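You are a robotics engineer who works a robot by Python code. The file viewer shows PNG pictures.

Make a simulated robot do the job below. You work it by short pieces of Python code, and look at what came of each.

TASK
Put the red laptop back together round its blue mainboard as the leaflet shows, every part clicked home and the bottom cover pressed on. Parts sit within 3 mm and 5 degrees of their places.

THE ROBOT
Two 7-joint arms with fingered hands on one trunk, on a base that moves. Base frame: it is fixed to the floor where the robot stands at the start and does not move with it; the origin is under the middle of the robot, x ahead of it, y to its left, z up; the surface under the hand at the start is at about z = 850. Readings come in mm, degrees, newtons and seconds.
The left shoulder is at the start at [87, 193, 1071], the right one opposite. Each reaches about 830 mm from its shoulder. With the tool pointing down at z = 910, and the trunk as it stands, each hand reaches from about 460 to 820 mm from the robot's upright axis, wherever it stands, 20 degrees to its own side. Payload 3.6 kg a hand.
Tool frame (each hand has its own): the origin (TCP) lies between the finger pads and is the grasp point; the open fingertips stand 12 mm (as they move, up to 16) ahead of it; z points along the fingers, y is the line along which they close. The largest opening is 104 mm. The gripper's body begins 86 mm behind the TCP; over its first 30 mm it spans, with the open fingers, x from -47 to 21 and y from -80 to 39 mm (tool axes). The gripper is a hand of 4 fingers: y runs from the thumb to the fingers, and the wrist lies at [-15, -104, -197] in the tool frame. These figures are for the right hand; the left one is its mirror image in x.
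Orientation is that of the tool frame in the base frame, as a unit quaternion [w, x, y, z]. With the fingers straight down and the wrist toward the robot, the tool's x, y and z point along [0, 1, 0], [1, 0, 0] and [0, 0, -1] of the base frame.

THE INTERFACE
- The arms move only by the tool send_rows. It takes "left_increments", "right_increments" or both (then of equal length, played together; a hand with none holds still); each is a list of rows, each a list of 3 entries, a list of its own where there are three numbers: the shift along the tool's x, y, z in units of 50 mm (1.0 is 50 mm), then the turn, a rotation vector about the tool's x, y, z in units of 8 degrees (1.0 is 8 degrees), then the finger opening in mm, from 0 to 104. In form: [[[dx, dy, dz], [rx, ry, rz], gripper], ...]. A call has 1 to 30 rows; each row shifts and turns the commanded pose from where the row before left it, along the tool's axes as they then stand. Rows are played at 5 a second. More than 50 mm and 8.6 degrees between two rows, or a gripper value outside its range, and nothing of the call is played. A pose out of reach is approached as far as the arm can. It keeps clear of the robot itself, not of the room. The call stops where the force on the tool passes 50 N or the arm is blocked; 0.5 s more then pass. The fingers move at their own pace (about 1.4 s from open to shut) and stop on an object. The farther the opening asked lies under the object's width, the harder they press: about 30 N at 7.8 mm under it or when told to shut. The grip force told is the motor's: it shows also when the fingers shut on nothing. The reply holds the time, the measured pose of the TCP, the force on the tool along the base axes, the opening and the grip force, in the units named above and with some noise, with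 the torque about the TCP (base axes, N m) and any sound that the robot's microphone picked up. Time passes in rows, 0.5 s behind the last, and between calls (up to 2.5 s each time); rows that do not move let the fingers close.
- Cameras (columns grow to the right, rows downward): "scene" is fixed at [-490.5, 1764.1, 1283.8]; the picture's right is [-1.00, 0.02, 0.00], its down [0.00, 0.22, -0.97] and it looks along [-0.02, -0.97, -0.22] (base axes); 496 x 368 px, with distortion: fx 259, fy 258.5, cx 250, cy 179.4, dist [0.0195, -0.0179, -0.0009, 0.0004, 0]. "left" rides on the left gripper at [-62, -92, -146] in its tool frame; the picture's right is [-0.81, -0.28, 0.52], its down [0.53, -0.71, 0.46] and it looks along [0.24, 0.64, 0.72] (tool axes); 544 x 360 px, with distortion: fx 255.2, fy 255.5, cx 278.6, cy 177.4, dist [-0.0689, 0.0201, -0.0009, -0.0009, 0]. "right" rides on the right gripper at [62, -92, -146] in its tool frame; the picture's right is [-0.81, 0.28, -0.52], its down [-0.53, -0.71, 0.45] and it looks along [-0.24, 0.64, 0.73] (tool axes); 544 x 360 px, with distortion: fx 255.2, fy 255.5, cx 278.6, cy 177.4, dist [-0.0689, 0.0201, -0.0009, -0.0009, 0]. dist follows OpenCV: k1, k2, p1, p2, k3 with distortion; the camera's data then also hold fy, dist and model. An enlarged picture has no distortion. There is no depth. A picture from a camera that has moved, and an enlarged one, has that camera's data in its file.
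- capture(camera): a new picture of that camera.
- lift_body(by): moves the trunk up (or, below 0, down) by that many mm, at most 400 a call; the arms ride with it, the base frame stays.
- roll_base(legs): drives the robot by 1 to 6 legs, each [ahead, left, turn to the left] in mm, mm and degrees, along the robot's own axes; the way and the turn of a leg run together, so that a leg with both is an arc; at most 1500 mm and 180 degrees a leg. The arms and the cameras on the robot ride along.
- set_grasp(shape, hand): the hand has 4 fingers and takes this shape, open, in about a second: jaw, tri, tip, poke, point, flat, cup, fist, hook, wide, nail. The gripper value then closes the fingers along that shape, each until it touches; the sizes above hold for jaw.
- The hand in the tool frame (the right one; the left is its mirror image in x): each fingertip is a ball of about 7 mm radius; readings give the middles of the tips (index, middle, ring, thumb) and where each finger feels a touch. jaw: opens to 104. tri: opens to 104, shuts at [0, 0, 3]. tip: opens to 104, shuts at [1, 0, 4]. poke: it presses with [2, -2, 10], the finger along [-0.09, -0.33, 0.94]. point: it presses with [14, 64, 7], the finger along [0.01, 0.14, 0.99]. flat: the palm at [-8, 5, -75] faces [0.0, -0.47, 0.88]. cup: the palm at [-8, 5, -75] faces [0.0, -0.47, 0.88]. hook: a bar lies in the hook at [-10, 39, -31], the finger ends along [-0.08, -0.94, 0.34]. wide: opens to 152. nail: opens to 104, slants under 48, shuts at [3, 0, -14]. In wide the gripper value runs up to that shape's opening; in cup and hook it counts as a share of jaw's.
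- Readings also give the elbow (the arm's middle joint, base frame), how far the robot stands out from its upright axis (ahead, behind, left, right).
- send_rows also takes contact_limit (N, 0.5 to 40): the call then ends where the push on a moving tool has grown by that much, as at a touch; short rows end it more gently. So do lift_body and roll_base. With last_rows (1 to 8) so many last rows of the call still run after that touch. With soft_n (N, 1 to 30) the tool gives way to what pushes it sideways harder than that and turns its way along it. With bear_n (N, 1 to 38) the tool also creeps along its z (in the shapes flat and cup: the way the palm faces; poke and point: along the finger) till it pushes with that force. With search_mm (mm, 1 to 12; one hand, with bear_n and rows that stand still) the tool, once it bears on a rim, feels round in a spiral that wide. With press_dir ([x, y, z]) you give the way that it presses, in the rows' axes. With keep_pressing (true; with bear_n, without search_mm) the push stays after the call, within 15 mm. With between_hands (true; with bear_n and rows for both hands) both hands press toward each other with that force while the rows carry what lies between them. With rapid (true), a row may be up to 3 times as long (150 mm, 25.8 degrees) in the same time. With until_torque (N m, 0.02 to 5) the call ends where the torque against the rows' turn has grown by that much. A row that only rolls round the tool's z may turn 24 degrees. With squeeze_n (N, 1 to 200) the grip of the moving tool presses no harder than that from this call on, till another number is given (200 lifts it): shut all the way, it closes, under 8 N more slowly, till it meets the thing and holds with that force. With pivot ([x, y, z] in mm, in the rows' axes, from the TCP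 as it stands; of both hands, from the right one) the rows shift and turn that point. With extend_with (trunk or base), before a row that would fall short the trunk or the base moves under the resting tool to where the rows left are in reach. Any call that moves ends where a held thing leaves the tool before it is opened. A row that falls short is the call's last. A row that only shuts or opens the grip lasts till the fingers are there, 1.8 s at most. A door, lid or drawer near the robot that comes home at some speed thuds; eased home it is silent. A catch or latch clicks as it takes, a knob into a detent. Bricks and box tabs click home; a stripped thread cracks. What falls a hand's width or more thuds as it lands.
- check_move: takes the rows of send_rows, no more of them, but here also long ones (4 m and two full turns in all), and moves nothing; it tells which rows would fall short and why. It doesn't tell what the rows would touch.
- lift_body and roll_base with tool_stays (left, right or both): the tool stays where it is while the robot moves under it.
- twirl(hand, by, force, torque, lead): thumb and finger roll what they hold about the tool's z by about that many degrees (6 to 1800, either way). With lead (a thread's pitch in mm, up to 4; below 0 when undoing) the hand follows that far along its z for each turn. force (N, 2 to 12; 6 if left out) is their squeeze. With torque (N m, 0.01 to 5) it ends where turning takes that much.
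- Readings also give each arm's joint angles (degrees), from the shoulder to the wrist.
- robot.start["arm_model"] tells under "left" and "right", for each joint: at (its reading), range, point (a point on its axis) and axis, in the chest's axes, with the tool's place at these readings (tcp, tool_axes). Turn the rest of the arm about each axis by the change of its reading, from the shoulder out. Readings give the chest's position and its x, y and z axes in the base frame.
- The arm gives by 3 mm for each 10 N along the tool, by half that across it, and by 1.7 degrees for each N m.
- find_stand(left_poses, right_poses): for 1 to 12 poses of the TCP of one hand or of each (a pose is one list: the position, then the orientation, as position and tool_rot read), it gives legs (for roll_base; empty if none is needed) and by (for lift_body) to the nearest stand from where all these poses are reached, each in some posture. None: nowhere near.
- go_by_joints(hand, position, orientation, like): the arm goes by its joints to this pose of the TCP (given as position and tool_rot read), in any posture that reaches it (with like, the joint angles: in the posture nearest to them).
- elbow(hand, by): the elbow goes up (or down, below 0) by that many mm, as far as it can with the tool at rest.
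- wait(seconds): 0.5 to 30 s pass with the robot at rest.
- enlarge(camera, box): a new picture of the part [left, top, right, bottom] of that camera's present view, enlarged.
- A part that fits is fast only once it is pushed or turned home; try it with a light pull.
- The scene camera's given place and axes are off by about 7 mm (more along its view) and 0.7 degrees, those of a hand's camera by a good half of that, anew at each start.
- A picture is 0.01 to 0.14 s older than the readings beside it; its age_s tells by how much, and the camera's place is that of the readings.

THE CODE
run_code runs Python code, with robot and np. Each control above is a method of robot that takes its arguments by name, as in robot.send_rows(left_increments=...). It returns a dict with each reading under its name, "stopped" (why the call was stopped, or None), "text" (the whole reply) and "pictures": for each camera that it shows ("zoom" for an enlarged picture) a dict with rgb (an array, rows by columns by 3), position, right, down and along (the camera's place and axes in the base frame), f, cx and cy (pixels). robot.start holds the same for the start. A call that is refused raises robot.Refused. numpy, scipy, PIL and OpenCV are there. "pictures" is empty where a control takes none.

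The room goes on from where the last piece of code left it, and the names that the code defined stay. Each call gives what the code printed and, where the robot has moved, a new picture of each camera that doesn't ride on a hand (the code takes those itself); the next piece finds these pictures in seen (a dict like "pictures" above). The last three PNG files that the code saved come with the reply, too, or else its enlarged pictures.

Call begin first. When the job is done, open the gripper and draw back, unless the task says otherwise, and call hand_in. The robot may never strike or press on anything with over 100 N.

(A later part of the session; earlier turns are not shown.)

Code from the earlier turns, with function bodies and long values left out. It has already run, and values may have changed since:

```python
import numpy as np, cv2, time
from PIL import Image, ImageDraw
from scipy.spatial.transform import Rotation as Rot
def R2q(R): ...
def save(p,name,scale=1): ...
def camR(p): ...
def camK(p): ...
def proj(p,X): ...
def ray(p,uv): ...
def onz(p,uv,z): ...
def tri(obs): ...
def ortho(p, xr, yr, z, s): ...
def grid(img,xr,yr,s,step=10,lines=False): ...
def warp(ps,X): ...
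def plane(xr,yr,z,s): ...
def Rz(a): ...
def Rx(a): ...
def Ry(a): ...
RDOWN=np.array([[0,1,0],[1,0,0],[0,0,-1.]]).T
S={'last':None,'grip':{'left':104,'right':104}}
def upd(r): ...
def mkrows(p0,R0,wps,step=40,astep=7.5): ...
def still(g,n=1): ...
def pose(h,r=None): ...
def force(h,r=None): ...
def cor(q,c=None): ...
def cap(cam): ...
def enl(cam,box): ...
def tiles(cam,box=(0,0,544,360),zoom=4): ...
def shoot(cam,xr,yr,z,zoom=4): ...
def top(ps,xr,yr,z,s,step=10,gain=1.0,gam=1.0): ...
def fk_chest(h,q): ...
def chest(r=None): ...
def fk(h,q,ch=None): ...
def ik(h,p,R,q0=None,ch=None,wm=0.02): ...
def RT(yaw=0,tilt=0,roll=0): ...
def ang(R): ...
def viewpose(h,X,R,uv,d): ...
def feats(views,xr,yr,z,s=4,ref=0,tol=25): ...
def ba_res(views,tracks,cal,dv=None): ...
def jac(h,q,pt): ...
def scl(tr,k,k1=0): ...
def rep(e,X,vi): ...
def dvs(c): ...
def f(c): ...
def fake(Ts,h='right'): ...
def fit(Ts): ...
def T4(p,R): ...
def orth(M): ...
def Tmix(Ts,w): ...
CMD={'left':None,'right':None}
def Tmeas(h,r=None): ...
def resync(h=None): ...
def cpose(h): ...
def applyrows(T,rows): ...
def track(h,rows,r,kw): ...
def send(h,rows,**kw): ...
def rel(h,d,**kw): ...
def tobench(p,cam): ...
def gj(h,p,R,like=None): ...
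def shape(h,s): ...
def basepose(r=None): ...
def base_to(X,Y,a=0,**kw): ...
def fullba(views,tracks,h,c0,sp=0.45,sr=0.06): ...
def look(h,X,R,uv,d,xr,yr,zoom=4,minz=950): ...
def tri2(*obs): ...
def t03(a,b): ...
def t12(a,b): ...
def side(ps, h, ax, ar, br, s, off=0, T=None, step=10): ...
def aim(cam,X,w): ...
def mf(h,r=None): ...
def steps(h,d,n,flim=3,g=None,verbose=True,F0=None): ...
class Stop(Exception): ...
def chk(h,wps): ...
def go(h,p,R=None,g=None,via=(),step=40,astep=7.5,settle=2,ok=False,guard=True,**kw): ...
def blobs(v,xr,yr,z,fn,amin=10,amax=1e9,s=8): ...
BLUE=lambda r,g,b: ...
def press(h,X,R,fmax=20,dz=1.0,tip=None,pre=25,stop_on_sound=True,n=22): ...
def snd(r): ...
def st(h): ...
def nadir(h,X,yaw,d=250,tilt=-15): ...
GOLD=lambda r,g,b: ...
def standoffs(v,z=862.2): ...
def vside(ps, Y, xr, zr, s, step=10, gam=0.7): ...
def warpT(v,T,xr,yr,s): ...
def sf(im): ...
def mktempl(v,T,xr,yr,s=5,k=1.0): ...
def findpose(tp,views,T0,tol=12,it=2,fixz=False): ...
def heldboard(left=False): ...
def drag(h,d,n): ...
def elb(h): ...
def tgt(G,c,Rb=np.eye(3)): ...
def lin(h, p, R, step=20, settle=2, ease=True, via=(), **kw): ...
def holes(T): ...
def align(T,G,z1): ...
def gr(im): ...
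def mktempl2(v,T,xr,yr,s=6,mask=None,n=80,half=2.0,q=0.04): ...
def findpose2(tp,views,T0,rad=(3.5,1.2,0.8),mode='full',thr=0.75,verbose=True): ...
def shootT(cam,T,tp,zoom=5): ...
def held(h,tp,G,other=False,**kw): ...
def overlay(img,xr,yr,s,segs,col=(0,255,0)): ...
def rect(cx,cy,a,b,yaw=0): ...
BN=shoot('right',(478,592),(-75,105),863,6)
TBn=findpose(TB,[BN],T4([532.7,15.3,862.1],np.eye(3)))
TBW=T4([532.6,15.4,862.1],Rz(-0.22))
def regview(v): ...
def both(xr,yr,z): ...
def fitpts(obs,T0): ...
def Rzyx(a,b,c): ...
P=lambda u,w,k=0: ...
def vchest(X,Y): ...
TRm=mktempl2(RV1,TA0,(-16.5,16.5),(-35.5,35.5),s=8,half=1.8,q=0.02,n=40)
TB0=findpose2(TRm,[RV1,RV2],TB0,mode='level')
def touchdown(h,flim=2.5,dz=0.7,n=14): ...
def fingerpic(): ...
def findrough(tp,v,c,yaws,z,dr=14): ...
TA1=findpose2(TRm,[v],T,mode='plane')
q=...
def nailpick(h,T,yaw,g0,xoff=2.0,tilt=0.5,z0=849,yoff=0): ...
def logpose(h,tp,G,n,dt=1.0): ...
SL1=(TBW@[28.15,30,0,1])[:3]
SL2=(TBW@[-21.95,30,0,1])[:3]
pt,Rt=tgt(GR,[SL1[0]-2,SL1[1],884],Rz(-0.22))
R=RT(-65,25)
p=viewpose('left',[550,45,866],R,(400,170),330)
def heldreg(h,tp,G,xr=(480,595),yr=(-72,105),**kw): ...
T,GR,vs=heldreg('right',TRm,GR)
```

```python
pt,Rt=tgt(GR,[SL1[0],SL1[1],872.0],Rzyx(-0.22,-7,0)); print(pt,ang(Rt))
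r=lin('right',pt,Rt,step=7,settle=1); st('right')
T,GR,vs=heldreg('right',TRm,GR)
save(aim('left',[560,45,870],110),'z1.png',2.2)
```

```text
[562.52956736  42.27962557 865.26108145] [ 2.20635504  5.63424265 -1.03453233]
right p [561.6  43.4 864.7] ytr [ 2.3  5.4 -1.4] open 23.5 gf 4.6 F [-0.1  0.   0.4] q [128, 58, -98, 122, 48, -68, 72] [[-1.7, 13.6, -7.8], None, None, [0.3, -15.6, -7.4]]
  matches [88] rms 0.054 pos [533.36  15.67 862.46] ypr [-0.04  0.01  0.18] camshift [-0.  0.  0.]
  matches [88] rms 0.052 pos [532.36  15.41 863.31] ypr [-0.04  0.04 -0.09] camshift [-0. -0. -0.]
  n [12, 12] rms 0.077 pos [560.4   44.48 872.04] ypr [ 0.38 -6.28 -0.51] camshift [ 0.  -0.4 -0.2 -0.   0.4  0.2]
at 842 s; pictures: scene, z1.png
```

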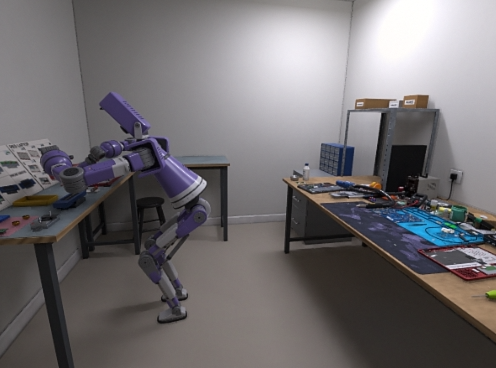

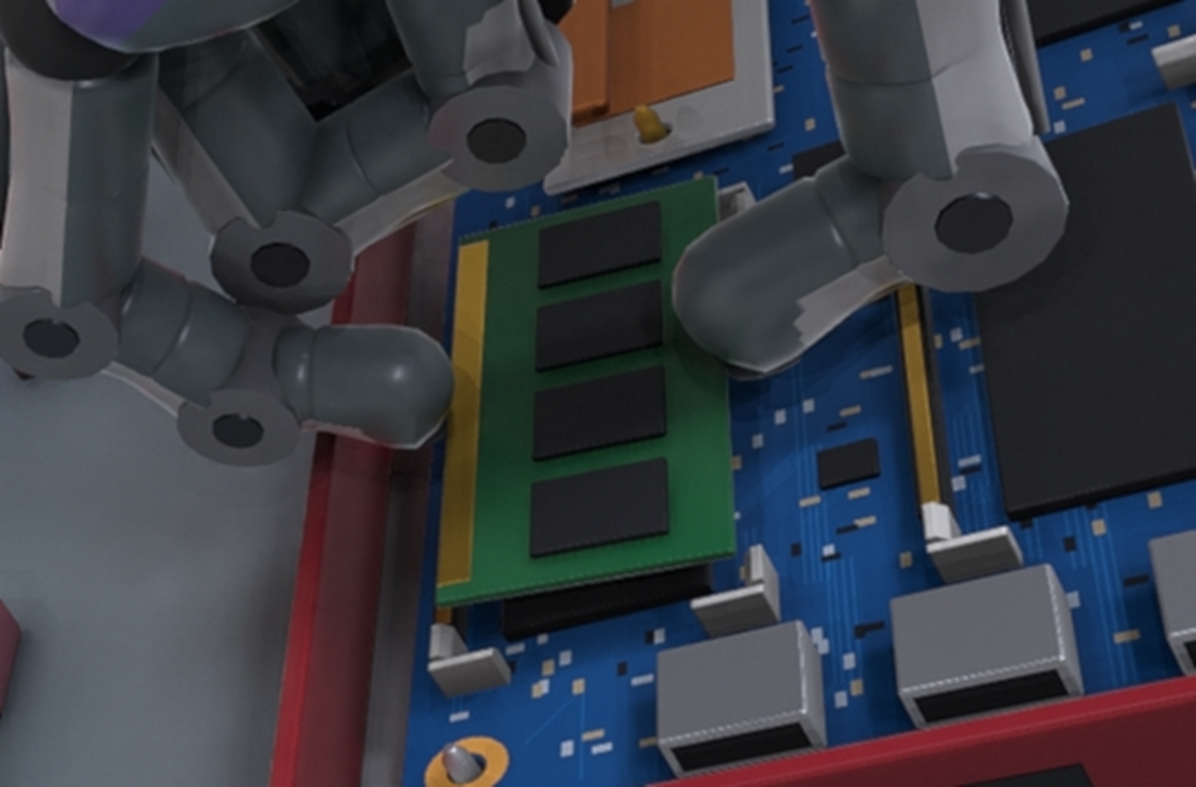

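```python
import inspect
T,GR,vs=heldreg('right',TRm,GR)
st('right')
print(cpose('right'))
Image.fromarray(np.hstack([top(vs[0],(530,600),(0,95),866,7),top(vs[1],(530,600),(0,95),866,7)])).save('a.png')
save(vs[1][0],'b.png',1); save(vs[0][0],'c.png',1)
```

```text
matches [84] rms 0.057 pos [533.38  15.66 862.43] ypr [-0.03 -0.01  0.17] camshift [-0. -0.  0.]
  matches [91] rms 0.057 pos [532.37  15.31 863.24] ypr [-0.03  0.03 -0.11] camshift [ 0. -0.  0.]
  n [12, 12] rms 0.089 pos [560.31  44.49 872.09] ypr [ 0.43 -5.91 -0.11] camshift [ 0.2 -0.5 -0.4 -0.2  0.5  0.4]
right p [561.6  43.4 864.7] ytr [ 2.3  5.4 -1.4] open 23.5 gf 4.6 F [-0.1  0.   0.4] q [128, 58, -98, 122, 48, -68, 72] [[-1.7, 13.6, -7.8], None, None, [0.3, -15.6, -7.4]]
(array([562.37099337,  42.56162527, 865.16203731]), array([[-0.03698771,  0.99450154,  0.09797246],
       [ 0.99913047,  0.03869035, -0.0155356 ],
       [-0.01924077,  0.09731264, -0.99506786]]))
at 842 s; pictures: a.png, b.png, c.png
```

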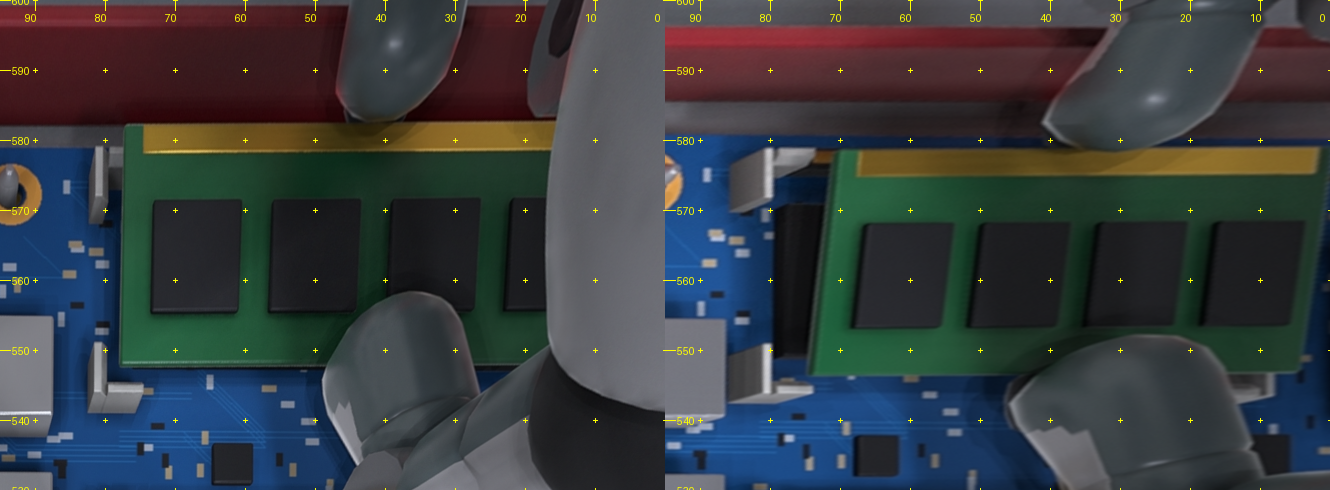

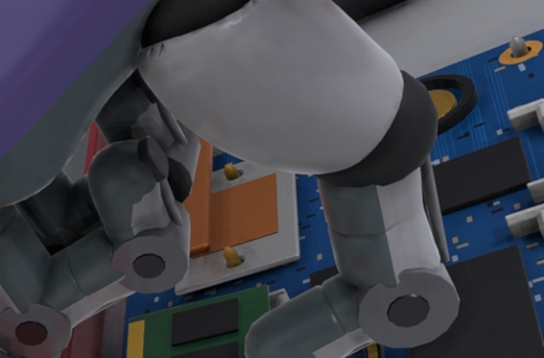

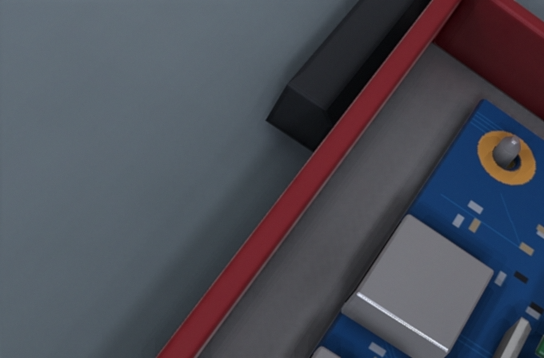

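```python
p,R=cpose('right')
R2=Rz(-0.6)@R
go('right',p+[0.6,0.8,0],R2,settle=4)
F0=mf('right')
F=steps('right',[0,0,-1.0],4,flim=1.5,F0=F0)
T,GR,vs=heldreg('right',TRm,GR); st('right')
Image.fromarray(np.hstack([top(vs[0],(530,600),(0,95),867,7),top(vs[1],(530,600),(0,95),867,7)])).save('a.png')
```

```text
cmd [563.1  43.5 864.1] meas [563.3  43.2 864.1] F [-0.2  0.2  0.1] op 23.6
 cmd [563.1  43.5 863.1] meas [563.7  43.9 863.7] F [-0.3 -0.   0. ] op 23.6
 cmd [563.1  43.5 862.1] meas [563.1  43.1 861.4] F [-0.1 -0.2  0.6] op 23.6
 cmd [563.1  43.5 861.1] meas [563.1  43.1 861.2] F [-0.1 -0.5  2.1] op 23.8
  matches [78] rms 0.05 pos [532.93  15.25 861.9 ] ypr [-0.11  0.05  0.12] camshift [ 0. -0.  0.]
  matches [96] rms 0.057 pos [532.42  15.46 863.33] ypr [-0.03  0.03 -0.09] camshift [ 0. -0.  0.]
  n [12, 13] rms 0.077 pos [561.86  44.41 869.02] ypr [ 2.51 -5.37 -1.14] camshift [ 0.1 -0.5 -0.3 -0.1  0.5  0.3]
right p [563.1  43.1 861.2] ytr [ 1.7  5.4 -1.4] open 23.8 gf 5.0 F [ 0.1 -0.7  2. ] q [127, 58, -98, 122, 48, -69, 73] [[-1.5, 17.9, -7.1], None, None, [-0.9, -14.4, -8.3]]
at 847 s; pictures: scene, a.png
```

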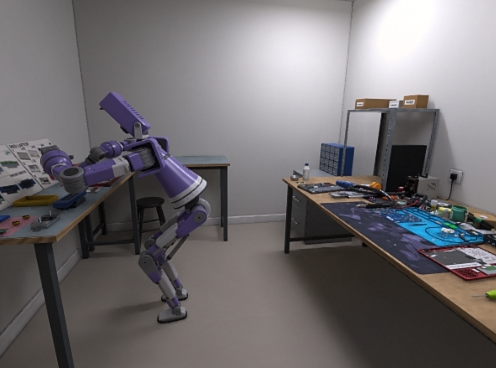

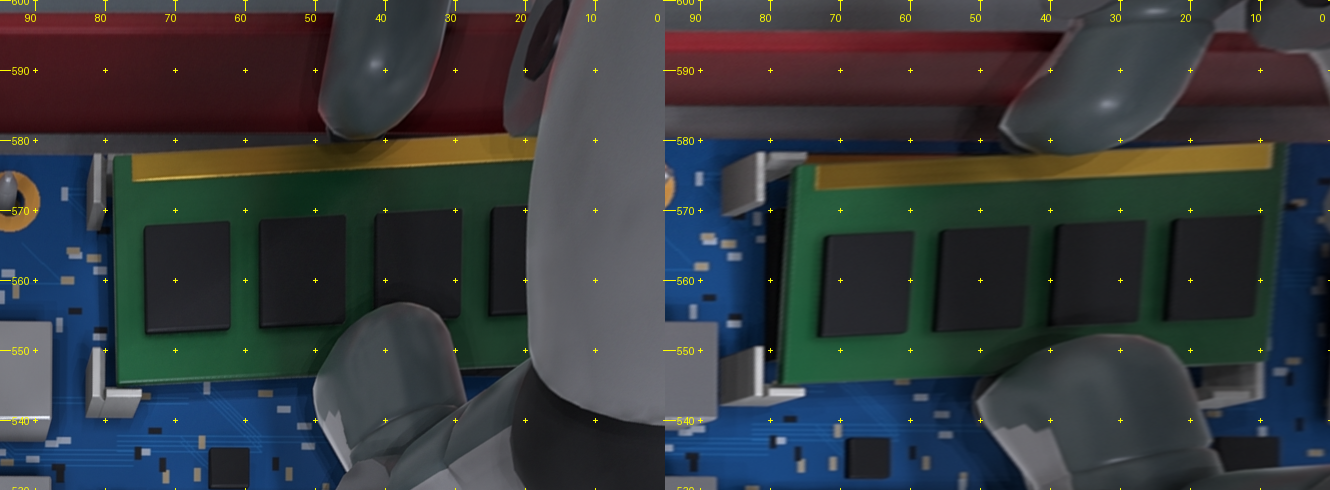

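```python
p,R=cpose('right')
go('right',p+[0,0,0.8],R,settle=3)
T,GR,vs=heldreg('right',TRm,GR); st('right')
def corr(h,T,c,yaw):
    y=Rot.from_matrix(T[:3,:3]).as_euler('ZYX',degrees=True)[0]
    p,R=cpose(h); Rr=Rz(yaw-y)
    pn=np.r_[c[0],c[1],T[2,3]]+Rr@(p-T[:3,3])
    print('corr',(pn-p).round(2),round(yaw-y,2))
    go(h,pn,Rr@R,settle=4)
corr('right',T,(560.7,45.29),-0.22)
T,GR,vs=heldreg('right',TRm,GR); st('right')
Image.fromarray(np.hstack([top(vs[0],(530,600),(0,95),867,7),top(vs[1],(530,600),(0,95),867,7)])).save('a.png')
```

```text
matches [85] rms 0.059 pos [533.09  15.29 862.27] ypr [-0.1  -0.01  0.1 ] camshift [-0. -0.  0.]
  matches [86] rms 0.049 pos [532.45  15.27 863.2 ] ypr [-0.03  0.06 -0.12] camshift [-0.  0.  0.]
  n [12, 13] rms 0.092 pos [561.55  45.17 869.46] ypr [ 0.54 -3.97 -0.73] camshift [ 0.2 -0.4 -0.4 -0.2  0.4  0.4]
right p [562.8  43.  861.3] ytr [ 1.7  5.3 -1.4] open 23.8 gf 4.8 F [ 0.2 -0.1  0.5] q [128, 58, -98, 122, 48, -69, 72] [[-1.2, 16.4, -8.6], None, None, [-0.1, -16.1, -7.9]]
corr [-0.87  0.1   0.  ] -0.76
  matches [79] rms 0.059 pos [533.35  15.55 862.21] ypr [-0.07  0.02  0.09] camshift [-0.  0.  0.]
  matches [85] rms 0.054 pos [532.41  15.41 863.29] ypr [-0.02 -0.   -0.08] camshift [ 0. -0. -0.]
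  n [11, 15] rms 0.098 pos [560.7   45.31 869.38] ypr [-0.67 -4.21 -0.3 ] camshift [ 0.1 -0.4 -0.3 -0.1  0.4  0.3]
right p [562.   43.2 861. ] ytr [ 1.   5.3 -1.4] open 23.8 gf 5.4 F [-0.2 -0.1  0. ] q [127, 58, -98, 122, 47, -70, 73] [[-2.3, 14.5, -8.0], None, None, [-0.3, -14.8, -7.6]]
at 849 s; pictures: scene, a.png
```

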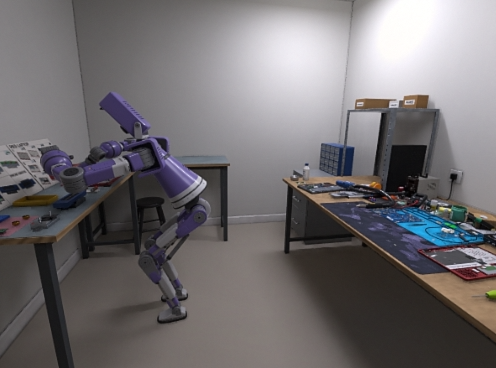

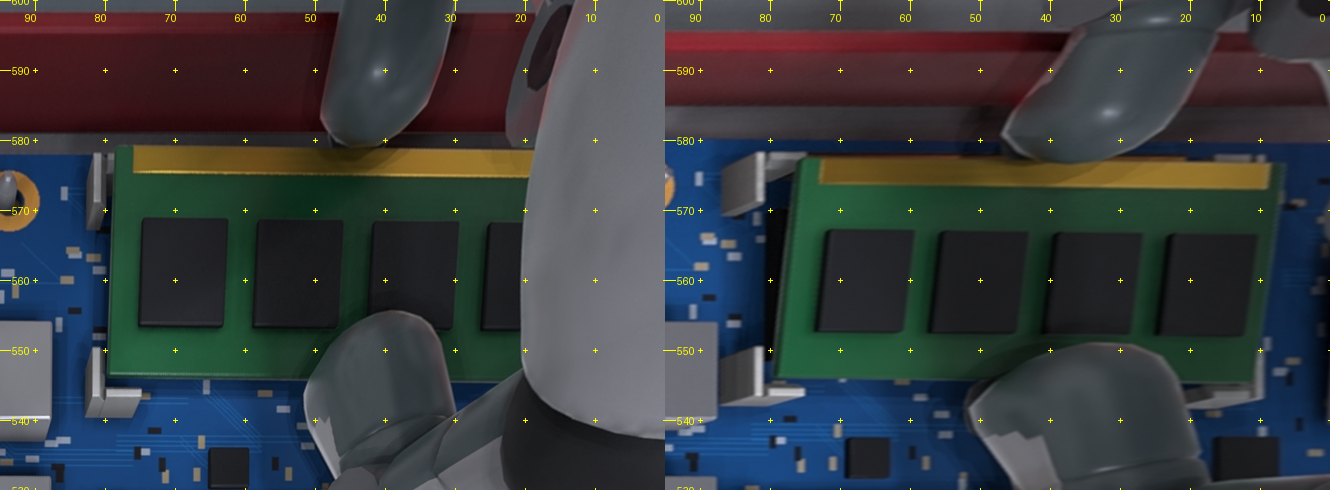

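```python
p,R=cpose('right')
go('right',p+[0.1,0,-0.5],Rz(0.3)@R,settle=3); st('right')
r=send('right',still(28,6),squeeze_n=200); S['grip']['right']=28; st('right'); print(snd(r))
vs=both((480,595),(-72,105),866)
T=findpose2(TRm,vs,T4([560.86,45.29,866],Rz(-0.22)))
Image.fromarray(np.hstack([top(vs[0],(530,600),(0,95),866,7),top(vs[1],(530,600),(0,95),866,7)])).save('a.png')
```

```text
right p [562.1  43.3 860.6] ytr [ 1.   5.3 -1.4] open 23.9 gf 4.7 F [-0.  -0.3  0.4] q [127, 58, -98, 122, 47, -70, 74] [[-0.5, 15.9, -8.1], None, None, [0.2, -14.7, -8.1]]
right p [562.   43.3 860.8] ytr [ 1.   5.3 -1.4] open 28.1 gf 0.0 F [-0.5  0.   0.5] q [127, 58, -98, 122, 47, -70, 74] [[2.2, 28.3, -9.9], None, None, None]
[]
  matches [81] rms 0.058 pos [533.46  15.47 862.07] ypr [0.04 0.04 0.08] camshift [-0. -0.  0.]
  matches [74] rms 0.053 pos [532.42  15.29 863.21] ypr [-0.03  0.08 -0.09] camshift [0. 0. 0.]
  n [8, 15] rms 0.073 pos [561.25  44.69 865.79] ypr [-0.58  0.08 -0.65] camshift [-0.  -0.6 -0.2  0.   0.6  0.2]
at 851 s; pictures: scene, a.png
```

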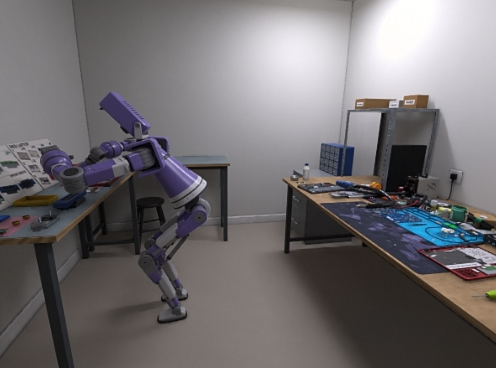

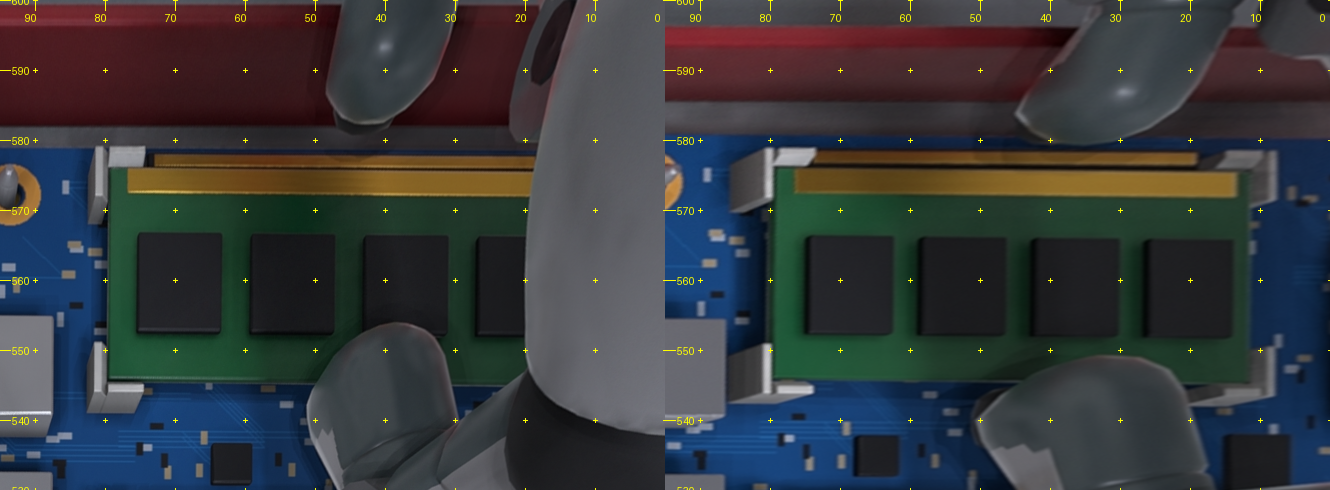

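```python
p,R=cpose('right')
go('right',p+[-1,0,8],R,step=5,ok=True)
go('right',p+[-1,0,60],R,step=20,ok=True); st('right')
shape('right','poke')
h=press('right',[561,45.3,867],RT(0,5),fmax=12,tip=[3.5,2,11.5]); print(h); st('right')
```

```text
right p [561.3  43.6 920.2] ytr [ 1.   5.3 -1.4] open 28.3 gf 0.1 F [-0.2 -0.3  0.2] q [133, 58, -93, 122, 57, -75, 69] 
[] 0.0 [[2.5, 5.2, 5.2], [-8.7, -3.4, -44.9], [-25.3, -6.6, -48.6], [11.3, -0.4, -38.8]]
  z 869.1/869.4 [0.  0.3 0.4]  
  z 868.1/868.4 [0.5 0.5 0.7]  
  z 867.1/867.7 [-0.   0.5  2.1]  
  z 866.1/867.9 [ 0.1 -0.2  3.9] ['heard: snap'] 
True
right p [557.9  41.  902.5] ytr [-0.1  4.8 -0. ] open 0.0 gf 0.0 F [-0.2 -0.2  0.4] q [130, 59, -94, 123, 54, -73, 71]
at 863 s; pictures: scene
```

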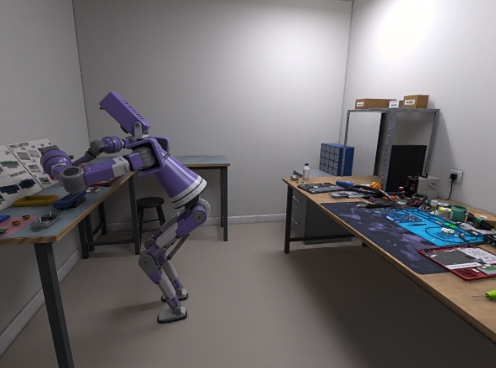

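```python
st('left'); print(basepose(), elb('left').round(), elb('right').round())
print(TB0.round(2))
for p,R in [([604,299,880],RT(64,0.5)),([604,299,843],RT(64,0.5)),([604,299,843],RT(64,10)),([511,45,862],RT(0,3)),([560,200,920],RT(30,3))]:
    q,e,m=ik('right',np.array(p,float),R); print(p,q.round(),round(e,1),round(m))
for p,R in [([520,480,1010],RT(-30,25)),([540,450,1000],RT(-65,25)),([560,430,1000],RT(-65,25))]:
    q,e,m=ik('left',np.array(p,float),R); print(p,q.round(),round(e,1),round(m))
vs=both((480,595),(-72,105),866)
T=findpose2(TRm,vs,T4([560.86,45.29,866],Rz(-0.22)))
Image.fromarray(np.hstack([top(vs[0],(480,600),(-10,105),866,6),top(vs[1],(480,600),(-10,105),866,6)])).save('a.png')
save(cap('left'),'b.png',2)
```

```text
left p [598.9 198.8 963.3] ytr [-64.9  25.1  -0. ] open 0.1 gf 0.1 F [-0.5 -0.5 -0. ] q [106, 35, -60, 97, 88, -49, -12] 
(array([ 12.41404788, 223.44758091]), 0.5999999999999996) [ 358.  578. 1001.] [ 285. -221. 1090.]
[[  0.44  -0.9    0.   604.11]
 [  0.9    0.44   0.   299.14]
 [  0.     0.     1.   851.68]
 [  0.     0.     0.     1.  ]]
[604, 299, 880] [118.  18. -80.  79.  85. -60.  -4.] 0.0 41
[604, 299, 843] [115.  18. -82.  79.  83. -56.  -5.] 0.0 41
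[604, 299, 843] [112.  24. -82.  85.  82. -45.  -5.] 0.0 47
[511, 45, 862] [126.  62. -96. 132.  48. -74.  78.] 0.0 12
[560, 200, 920] [130.  38. -90. 112.  66. -64.  51.] 0.0 32
[520, 480, 1010] [ 79.  88. -29. 125.  89. -42.  10.] 0.0 19
[540, 450, 1000] [ 88.  65. -30.  99. 118. -69. -40.] 0.0 45
[560, 430, 1000] [ 93.  61. -36.  96. 115. -67. -39.] 0.0 48
  matches [132] rms 0.054 pos [533.42  14.91 862.83] ypr [-0.15  0.14  0.04] camshift [0. 0. 0.]
  matches [101] rms 0.049 pos [532.39  15.09 863.31] ypr [-0.01  0.04 -0.07] camshift [ 0. -0. -0.]
  n [18, 10] rms 0.095 pos [560.67  45.41 866.99] ypr [-0.23 -0.27  0.32] camshift [ 0.2 -0.1 -0.3 -0.2  0.1  0.3]
at 863 s; pictures: a.png, b.png
```

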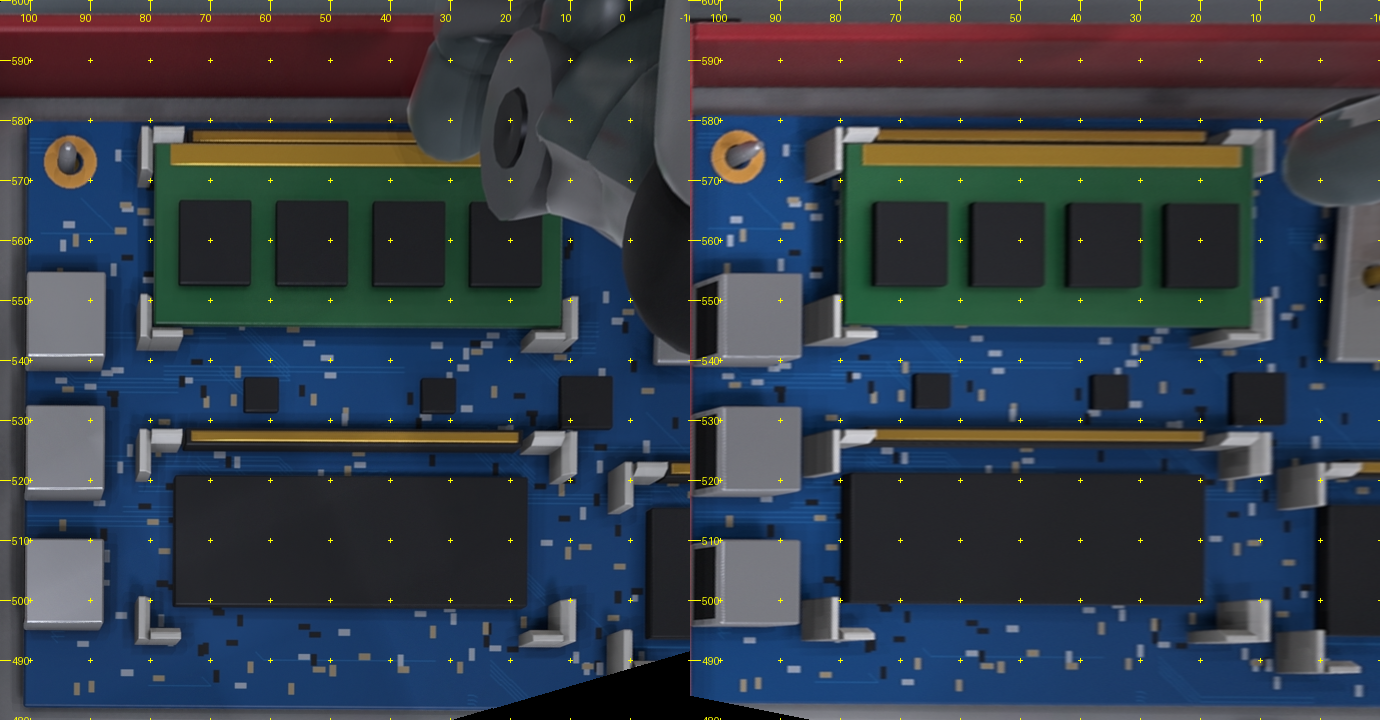

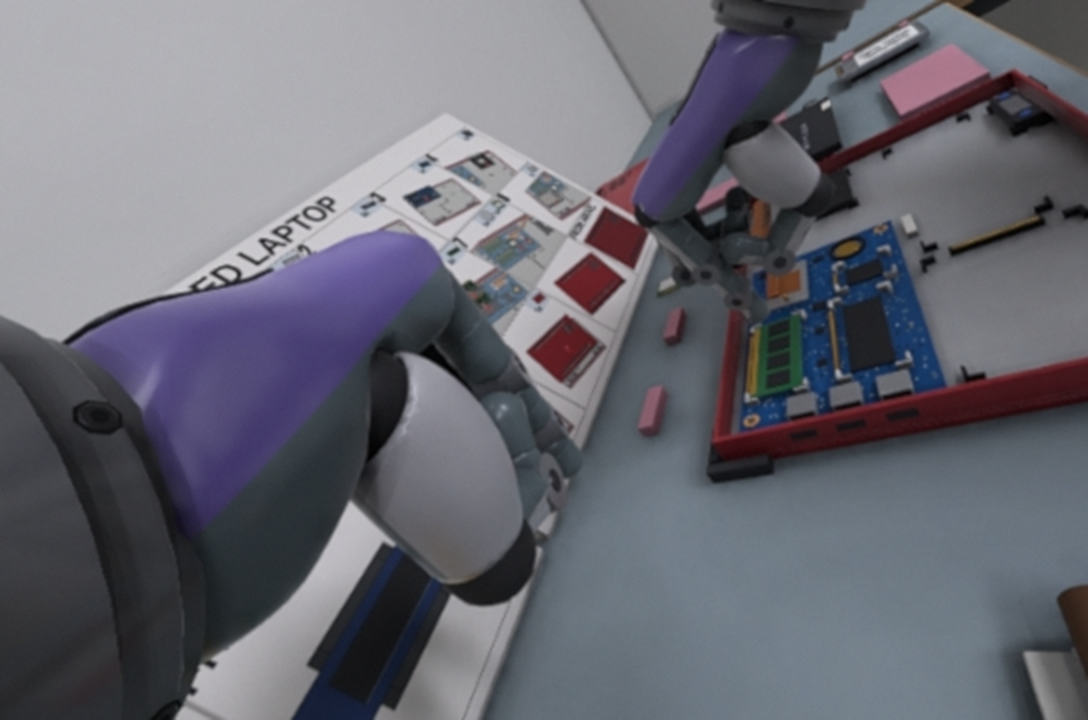

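```python
go('left',[560,440,1000],RT(-65,25),via=[([590,230,1000],RT(-65,25))],step=35); st('left'); print(elb('left').round())
go('right',[560,60,950],RT(0,3),step=25)
shape('right','nail')
go('right',[604,290,925],RT(64,0.5),g=31,via=[([575,180,950],RT(35,3))],step=30); st('right'); print(elb('right').round())
v1=shootT('right',TB0,TRm,4); v2=shootT('left',TB0,TRm,5)
T=findpose2(TRm,[v1],TB0)
Image.fromarray(np.hstack([top(v1,(540,680),(230,380),852,4),top(v2,(540,680),(230,380),852,4)])).save('a.png')
save(cap('right'),'b.png',2); save(cap('left'),'c.png',2)
```

```text
left p [ 559.8  439.2 1000.7] ytr [-64.9  25.1  -0. ] open 0.1 gf 0.1 F [-0.3  0.2 -0.3] q [98, 64, -43, 95, 120, -65, -42] 
[ 244.  689. 1022.]
[] 97.8 [[-0.2, 58.4, 2.2], [-9.3, -4.3, -47.6], [-25.3, -6.4, -54.5], [0.6, -56.2, 1.7]]
right p [605.1 291.2 925.2] ytr [63.9  0.6 -0. ] open 30.7 gf 0.1 F [0.3 0.2 0. ] q [127, 20, -85, 79, 94, -59, -4] 
[ 405.  -45. 1090.]
  n [22] rms 0.083 pos [603.5  298.67 852.45] ypr [64.39  2.02  0.16] camshift [ 0.  0. -0.]
at 870 s; pictures: scene, a.png, b.png, c.png
```

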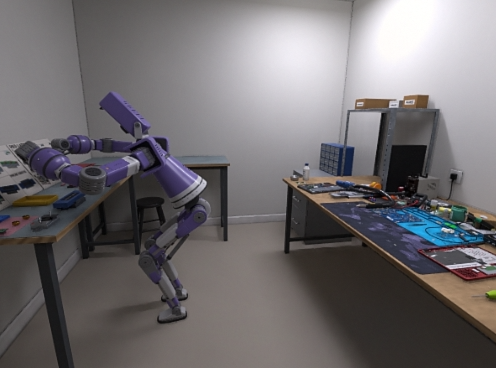

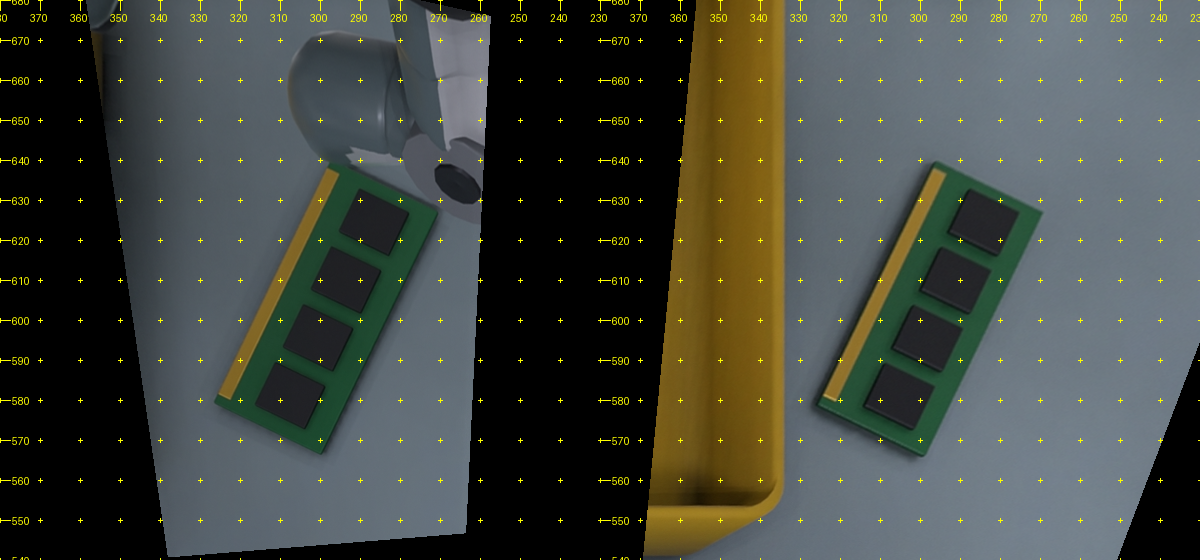

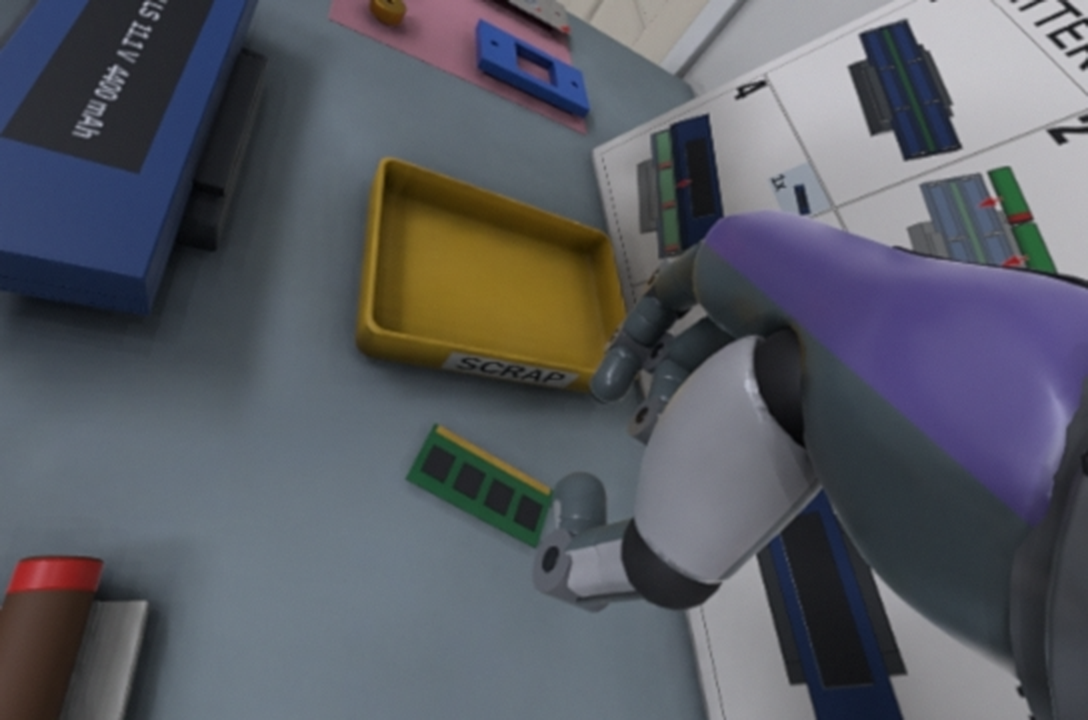

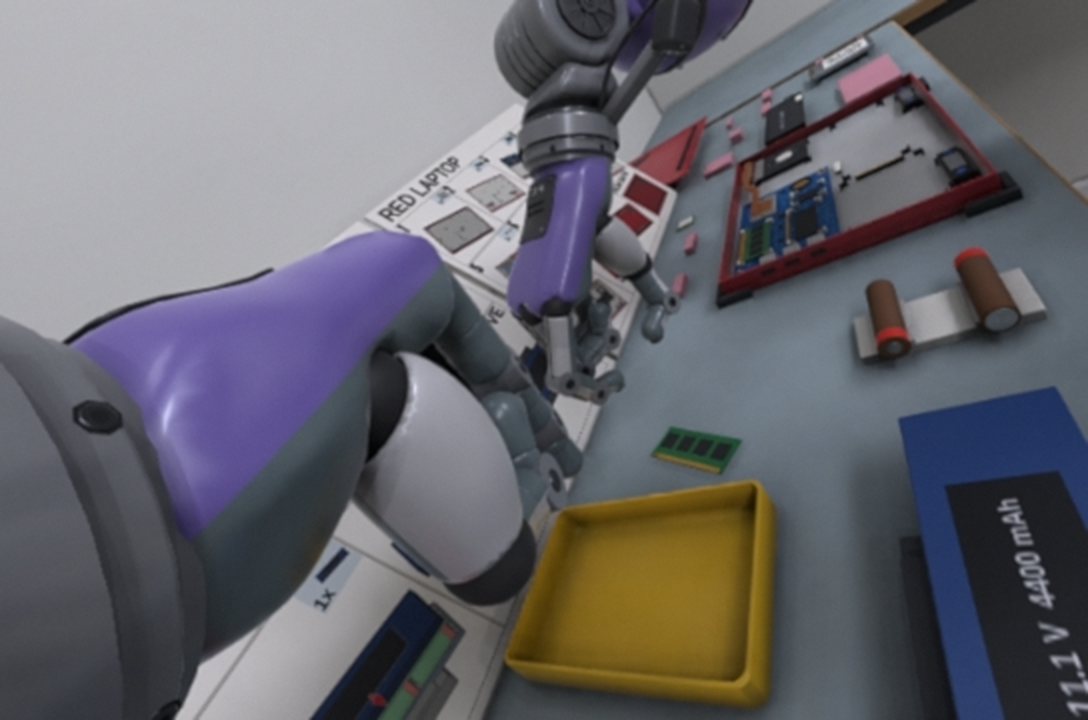

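```python
TBn=T4([603.8,298.9,851.7],Rz(64.3))
yaw=64.3; R=RT(yaw,0.5)
p=TBn[:3,3]-RT(yaw)@np.array([2.0,1.5,0]); p[2]=0; PB=p.copy()
go('right',p+[0,0,880],R,g=31); go('right',p+[0,0,858],step=10,settle=4); st('right')
v1=shootT('right',TBn,TRm,4); v2=shoot('left',(570,660),(260,380),860,5)
T=findpose2(TRm,[v1],TBn)
save(aim('left',[610,325,870],140),'a.png',1); save(aim('right',[610,325,860],200),'b.png',1)
```

```text
right p [605.1 295.8 858. ] ytr [64.5  0.6  0.1] open 30.7 gf 0.1 F [-0.  -0.   0.2] q [121, 19, -88, 79, 90, -52, -5] 
  n [18] rms 0.099 pos [603.52 298.55 852.33] ypr [64.56  1.75  0.24] camshift [-0. -0.  0.]
at 872 s; pictures: scene, a.png, b.png
```

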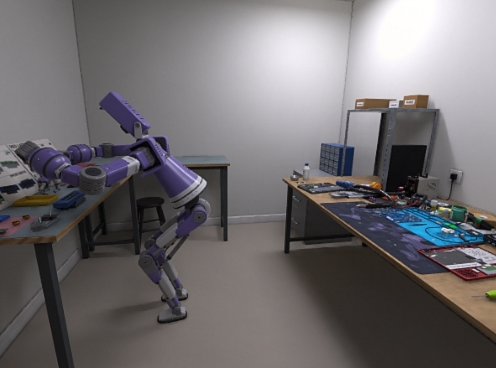

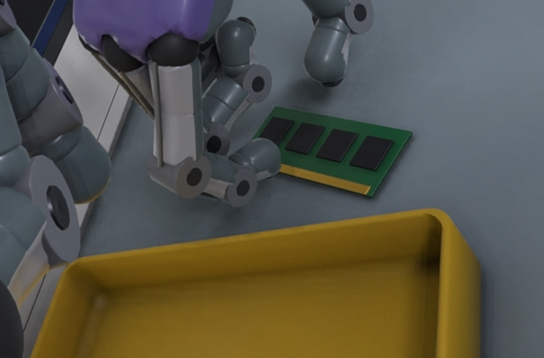

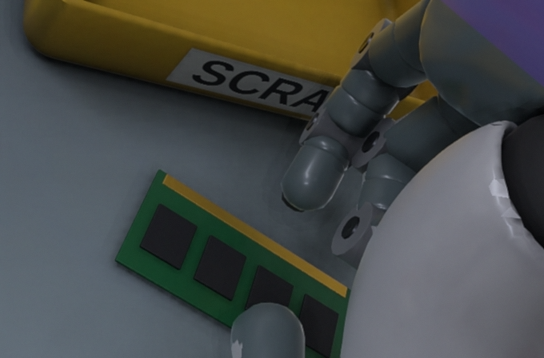

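```python
go('right',PB+[0,0,850],step=6,settle=3); st('right')
go('right',PB+[0,0,846],step=4,settle=4); st('right')
touchdown('right',flim=3); st('right')
save(aim('left',[610,325,870],140),'a.png',1); save(aim('right',[610,310,855],200),'b.png',1)
```

```text
right p [604.3 297.1 849.8] ytr [64.5  0.6  0.1] open 30.7 gf 0.0 F [-0.3 -0.2  0.3] q [120, 19, -89, 79, 90, -52, -5] 
right p [604.7 296.5 847.7] ytr [64.5  0.6  0.1] open 30.7 gf 0.0 F [ 0.3 -0.  -0.2] q [120, 19, -89, 79, 89, -52, -5] 
  z 842.7 842.4 [-0.2 -0.3  1.4] [[6.0, 19.4, -7.2], None, None, [0.7, -24.2, -7.7]]
  z 842.0 842.6 [-0.9 -0.4  2.4] [[6.2, 19.3, -6.7], None, None, None]
  z 841.3 843.7 [-0.4 -0.4  4.1] [[6.1, 18.8, -6.4], None, None, [0.7, -23.8, -7.3]]
right p [604.6 296.6 843.7] ytr [64.5  0.7  0.1] open 30.5 gf 0.1 F [-0.1 -0.5  3.9] q [119, 19, -89, 79, 89, -51, -5] [[6.1, 18.8, -6.4], None, None, [0.7, -23.8, -7.3]]
at 881 s; pictures: scene, a.png, b.png
```

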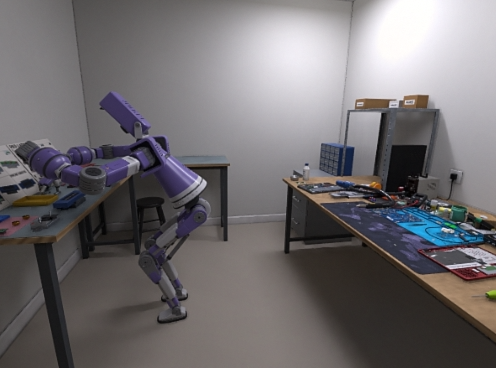

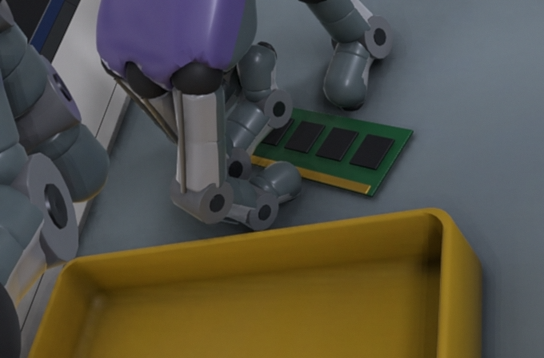

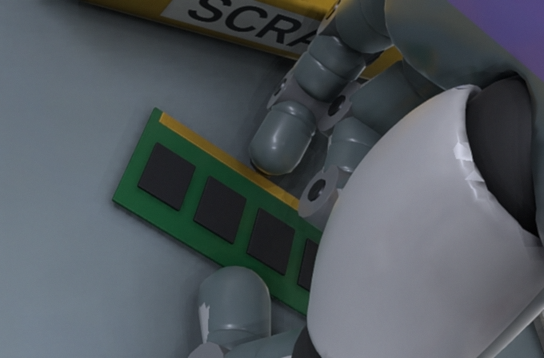

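```python
r=send('right',still(0,6),squeeze_n=5,bear_n=3); S['grip']['right']=0; st('right'); print(snd(r)); resync('right')
print(cpose('right')[0])
v=shootT('right',TBn,TRm,4); T=findpose2(TRm,[v],TBn,rad=(5,1.5,0.8))
p,R=cpose('right')
r=go('right',[p[0],p[1],848],R,step=3,ok=True,settle=3); st('right'); print(r['stopped'])
GR2=np.linalg.inv(v[0]['T'])@T
GR2=logpose('right',TRm,GR2,3)
save(aim('left',[610,310,860],140),'a.png',1); save(aim('right',[610,305,855],200),'b.png',1)
```

```text
right p [604.9 296.8 843.4] ytr [64.5  0.6  0.1] open 24.6 gf 5.2 F [ 0.2 -0.1  2.9] q [119, 19, -89, 79, 89, -51, -5] [[0.5, 15.6, -8.3], None, None, [0.3, -14.7, -7.8]]
[]
[604.68497279 296.46493004 843.2565551 ]
  n [14] rms 0.089 pos [602.01 296.97 852.73] ypr [65.45  0.5   0.42] camshift [-0. -0.  0.]
right p [604.  298.  845.8] ytr [64.5  0.6  0.1] open 24.1 gf 5.2 F [-0.2 -0.   0.3] q [120, 19, -88, 79, 89, -52, -5] [[-1.8, 14.4, -7.9], None, None, [-1.1, -15.6, -8.1]]
None
883.6 [ 2.1  0.1 -8.4] [ 0.9  0.5 -2.1] 24.1 5.2 [[-1.8, 14.4, -7.9], None, None, [-1.1, -15.6, -8.1]]
884.6 [ 2.2  0.1 -8.5] [ 1.   1.1 -2.1] 24.1 4.4 [[-1.7, 15.3, -8.5], None, None, [-0.8, -16.2, -7.8]]
885.6 [ 2.2  0.1 -8.5] [ 1.   1.1 -2.1] 24.1 5.0 [[-2.3, 15.2, -8.2], None, None, [-1.3, -15.1, -8.1]]
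at 887 s; pictures: scene, a.png, b.png
```

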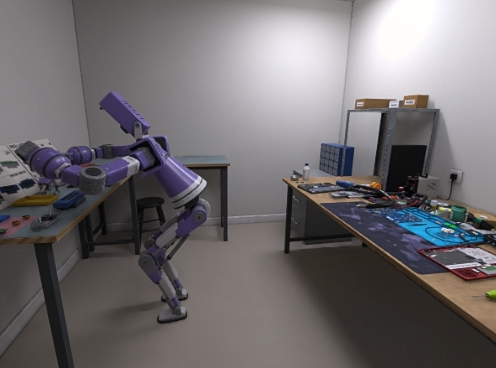

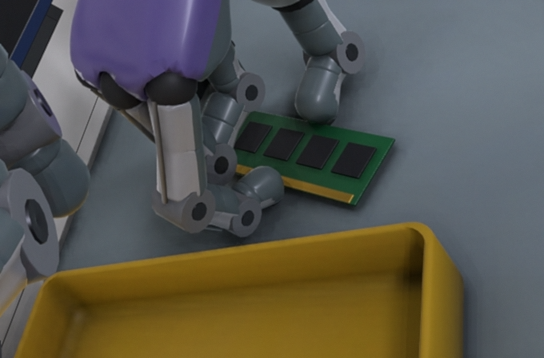

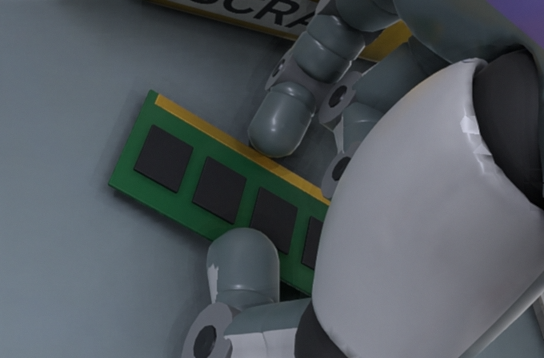

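```python
p,R=cpose('right')
go('right',[p[0],p[1],852],R,step=2,settle=2); GR2=logpose('right',TRm,GR2,1)
r=lin('right',[598,255,852],RT(55,0.5),step=12); print(r['stopped']); GR2=logpose('right',TRm,GR2,1)
if S['last'].get('right_touch'):
    r=lin('right',[595,225,852],RT(28,0.5),step=12); print(r['stopped']); GR2=logpose('right',TRm,GR2,1)
if S['last'].get('right_touch'):
    r=lin('right',[590,200,852],RT(0,0.5),step=12); print(r['stopped']); GR2=logpose('right',TRm,GR2,2)
st('right')
save(cap('right'),'b.png',2)
```

```text
887.7 [ 2.2  0.  -8.5] [ 0.9  1.1 -2.2] 24.1 5.1 [[-1.9, 15.0, -7.5], None, None, [-1.8, -14.7, -8.1]]
None
890.4 [ 2.3 -0.1 -8.5] [ 0.9  2.3 -4. ] 23.7 5.1 [[-1.5, 13.7, -8.0], None, None, [-0.4, -16.0, -7.8]]
None
893.1 [ 2.2 -0.4 -8.4] [-1.1 -3.   2.1] 24.1 4.7 [[-0.6, 13.7, -7.9], None, None, [2.5, -15.3, -7.4]]
None
896.0 [ 2.5 -0.8 -8.9] [-0.7 -1.1  2. ] 24.1 5.2 [[-0.7, 14.0, -7.3], None, None, [1.8, -15.3, -8.2]]
897.0 [ 2.5 -0.8 -8.9] [-0.8 -1.   1.9] 23.5 4.9 [[-0.7, 14.6, -7.8], None, None, [0.9, -14.7, -7.9]]
right p [590.2 200.4 850.9] ytr [-0.1  0.5 -0.2] open 22.7 gf 4.8 F [-0.1  0.  -0.1] q [124, 28, -94, 104, 52, -79, 82] [[-1.4, 15.1, -7.1], None, None, [0.0, -13.6, -8.5]]
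at 898 s; pictures: scene, b.png
```

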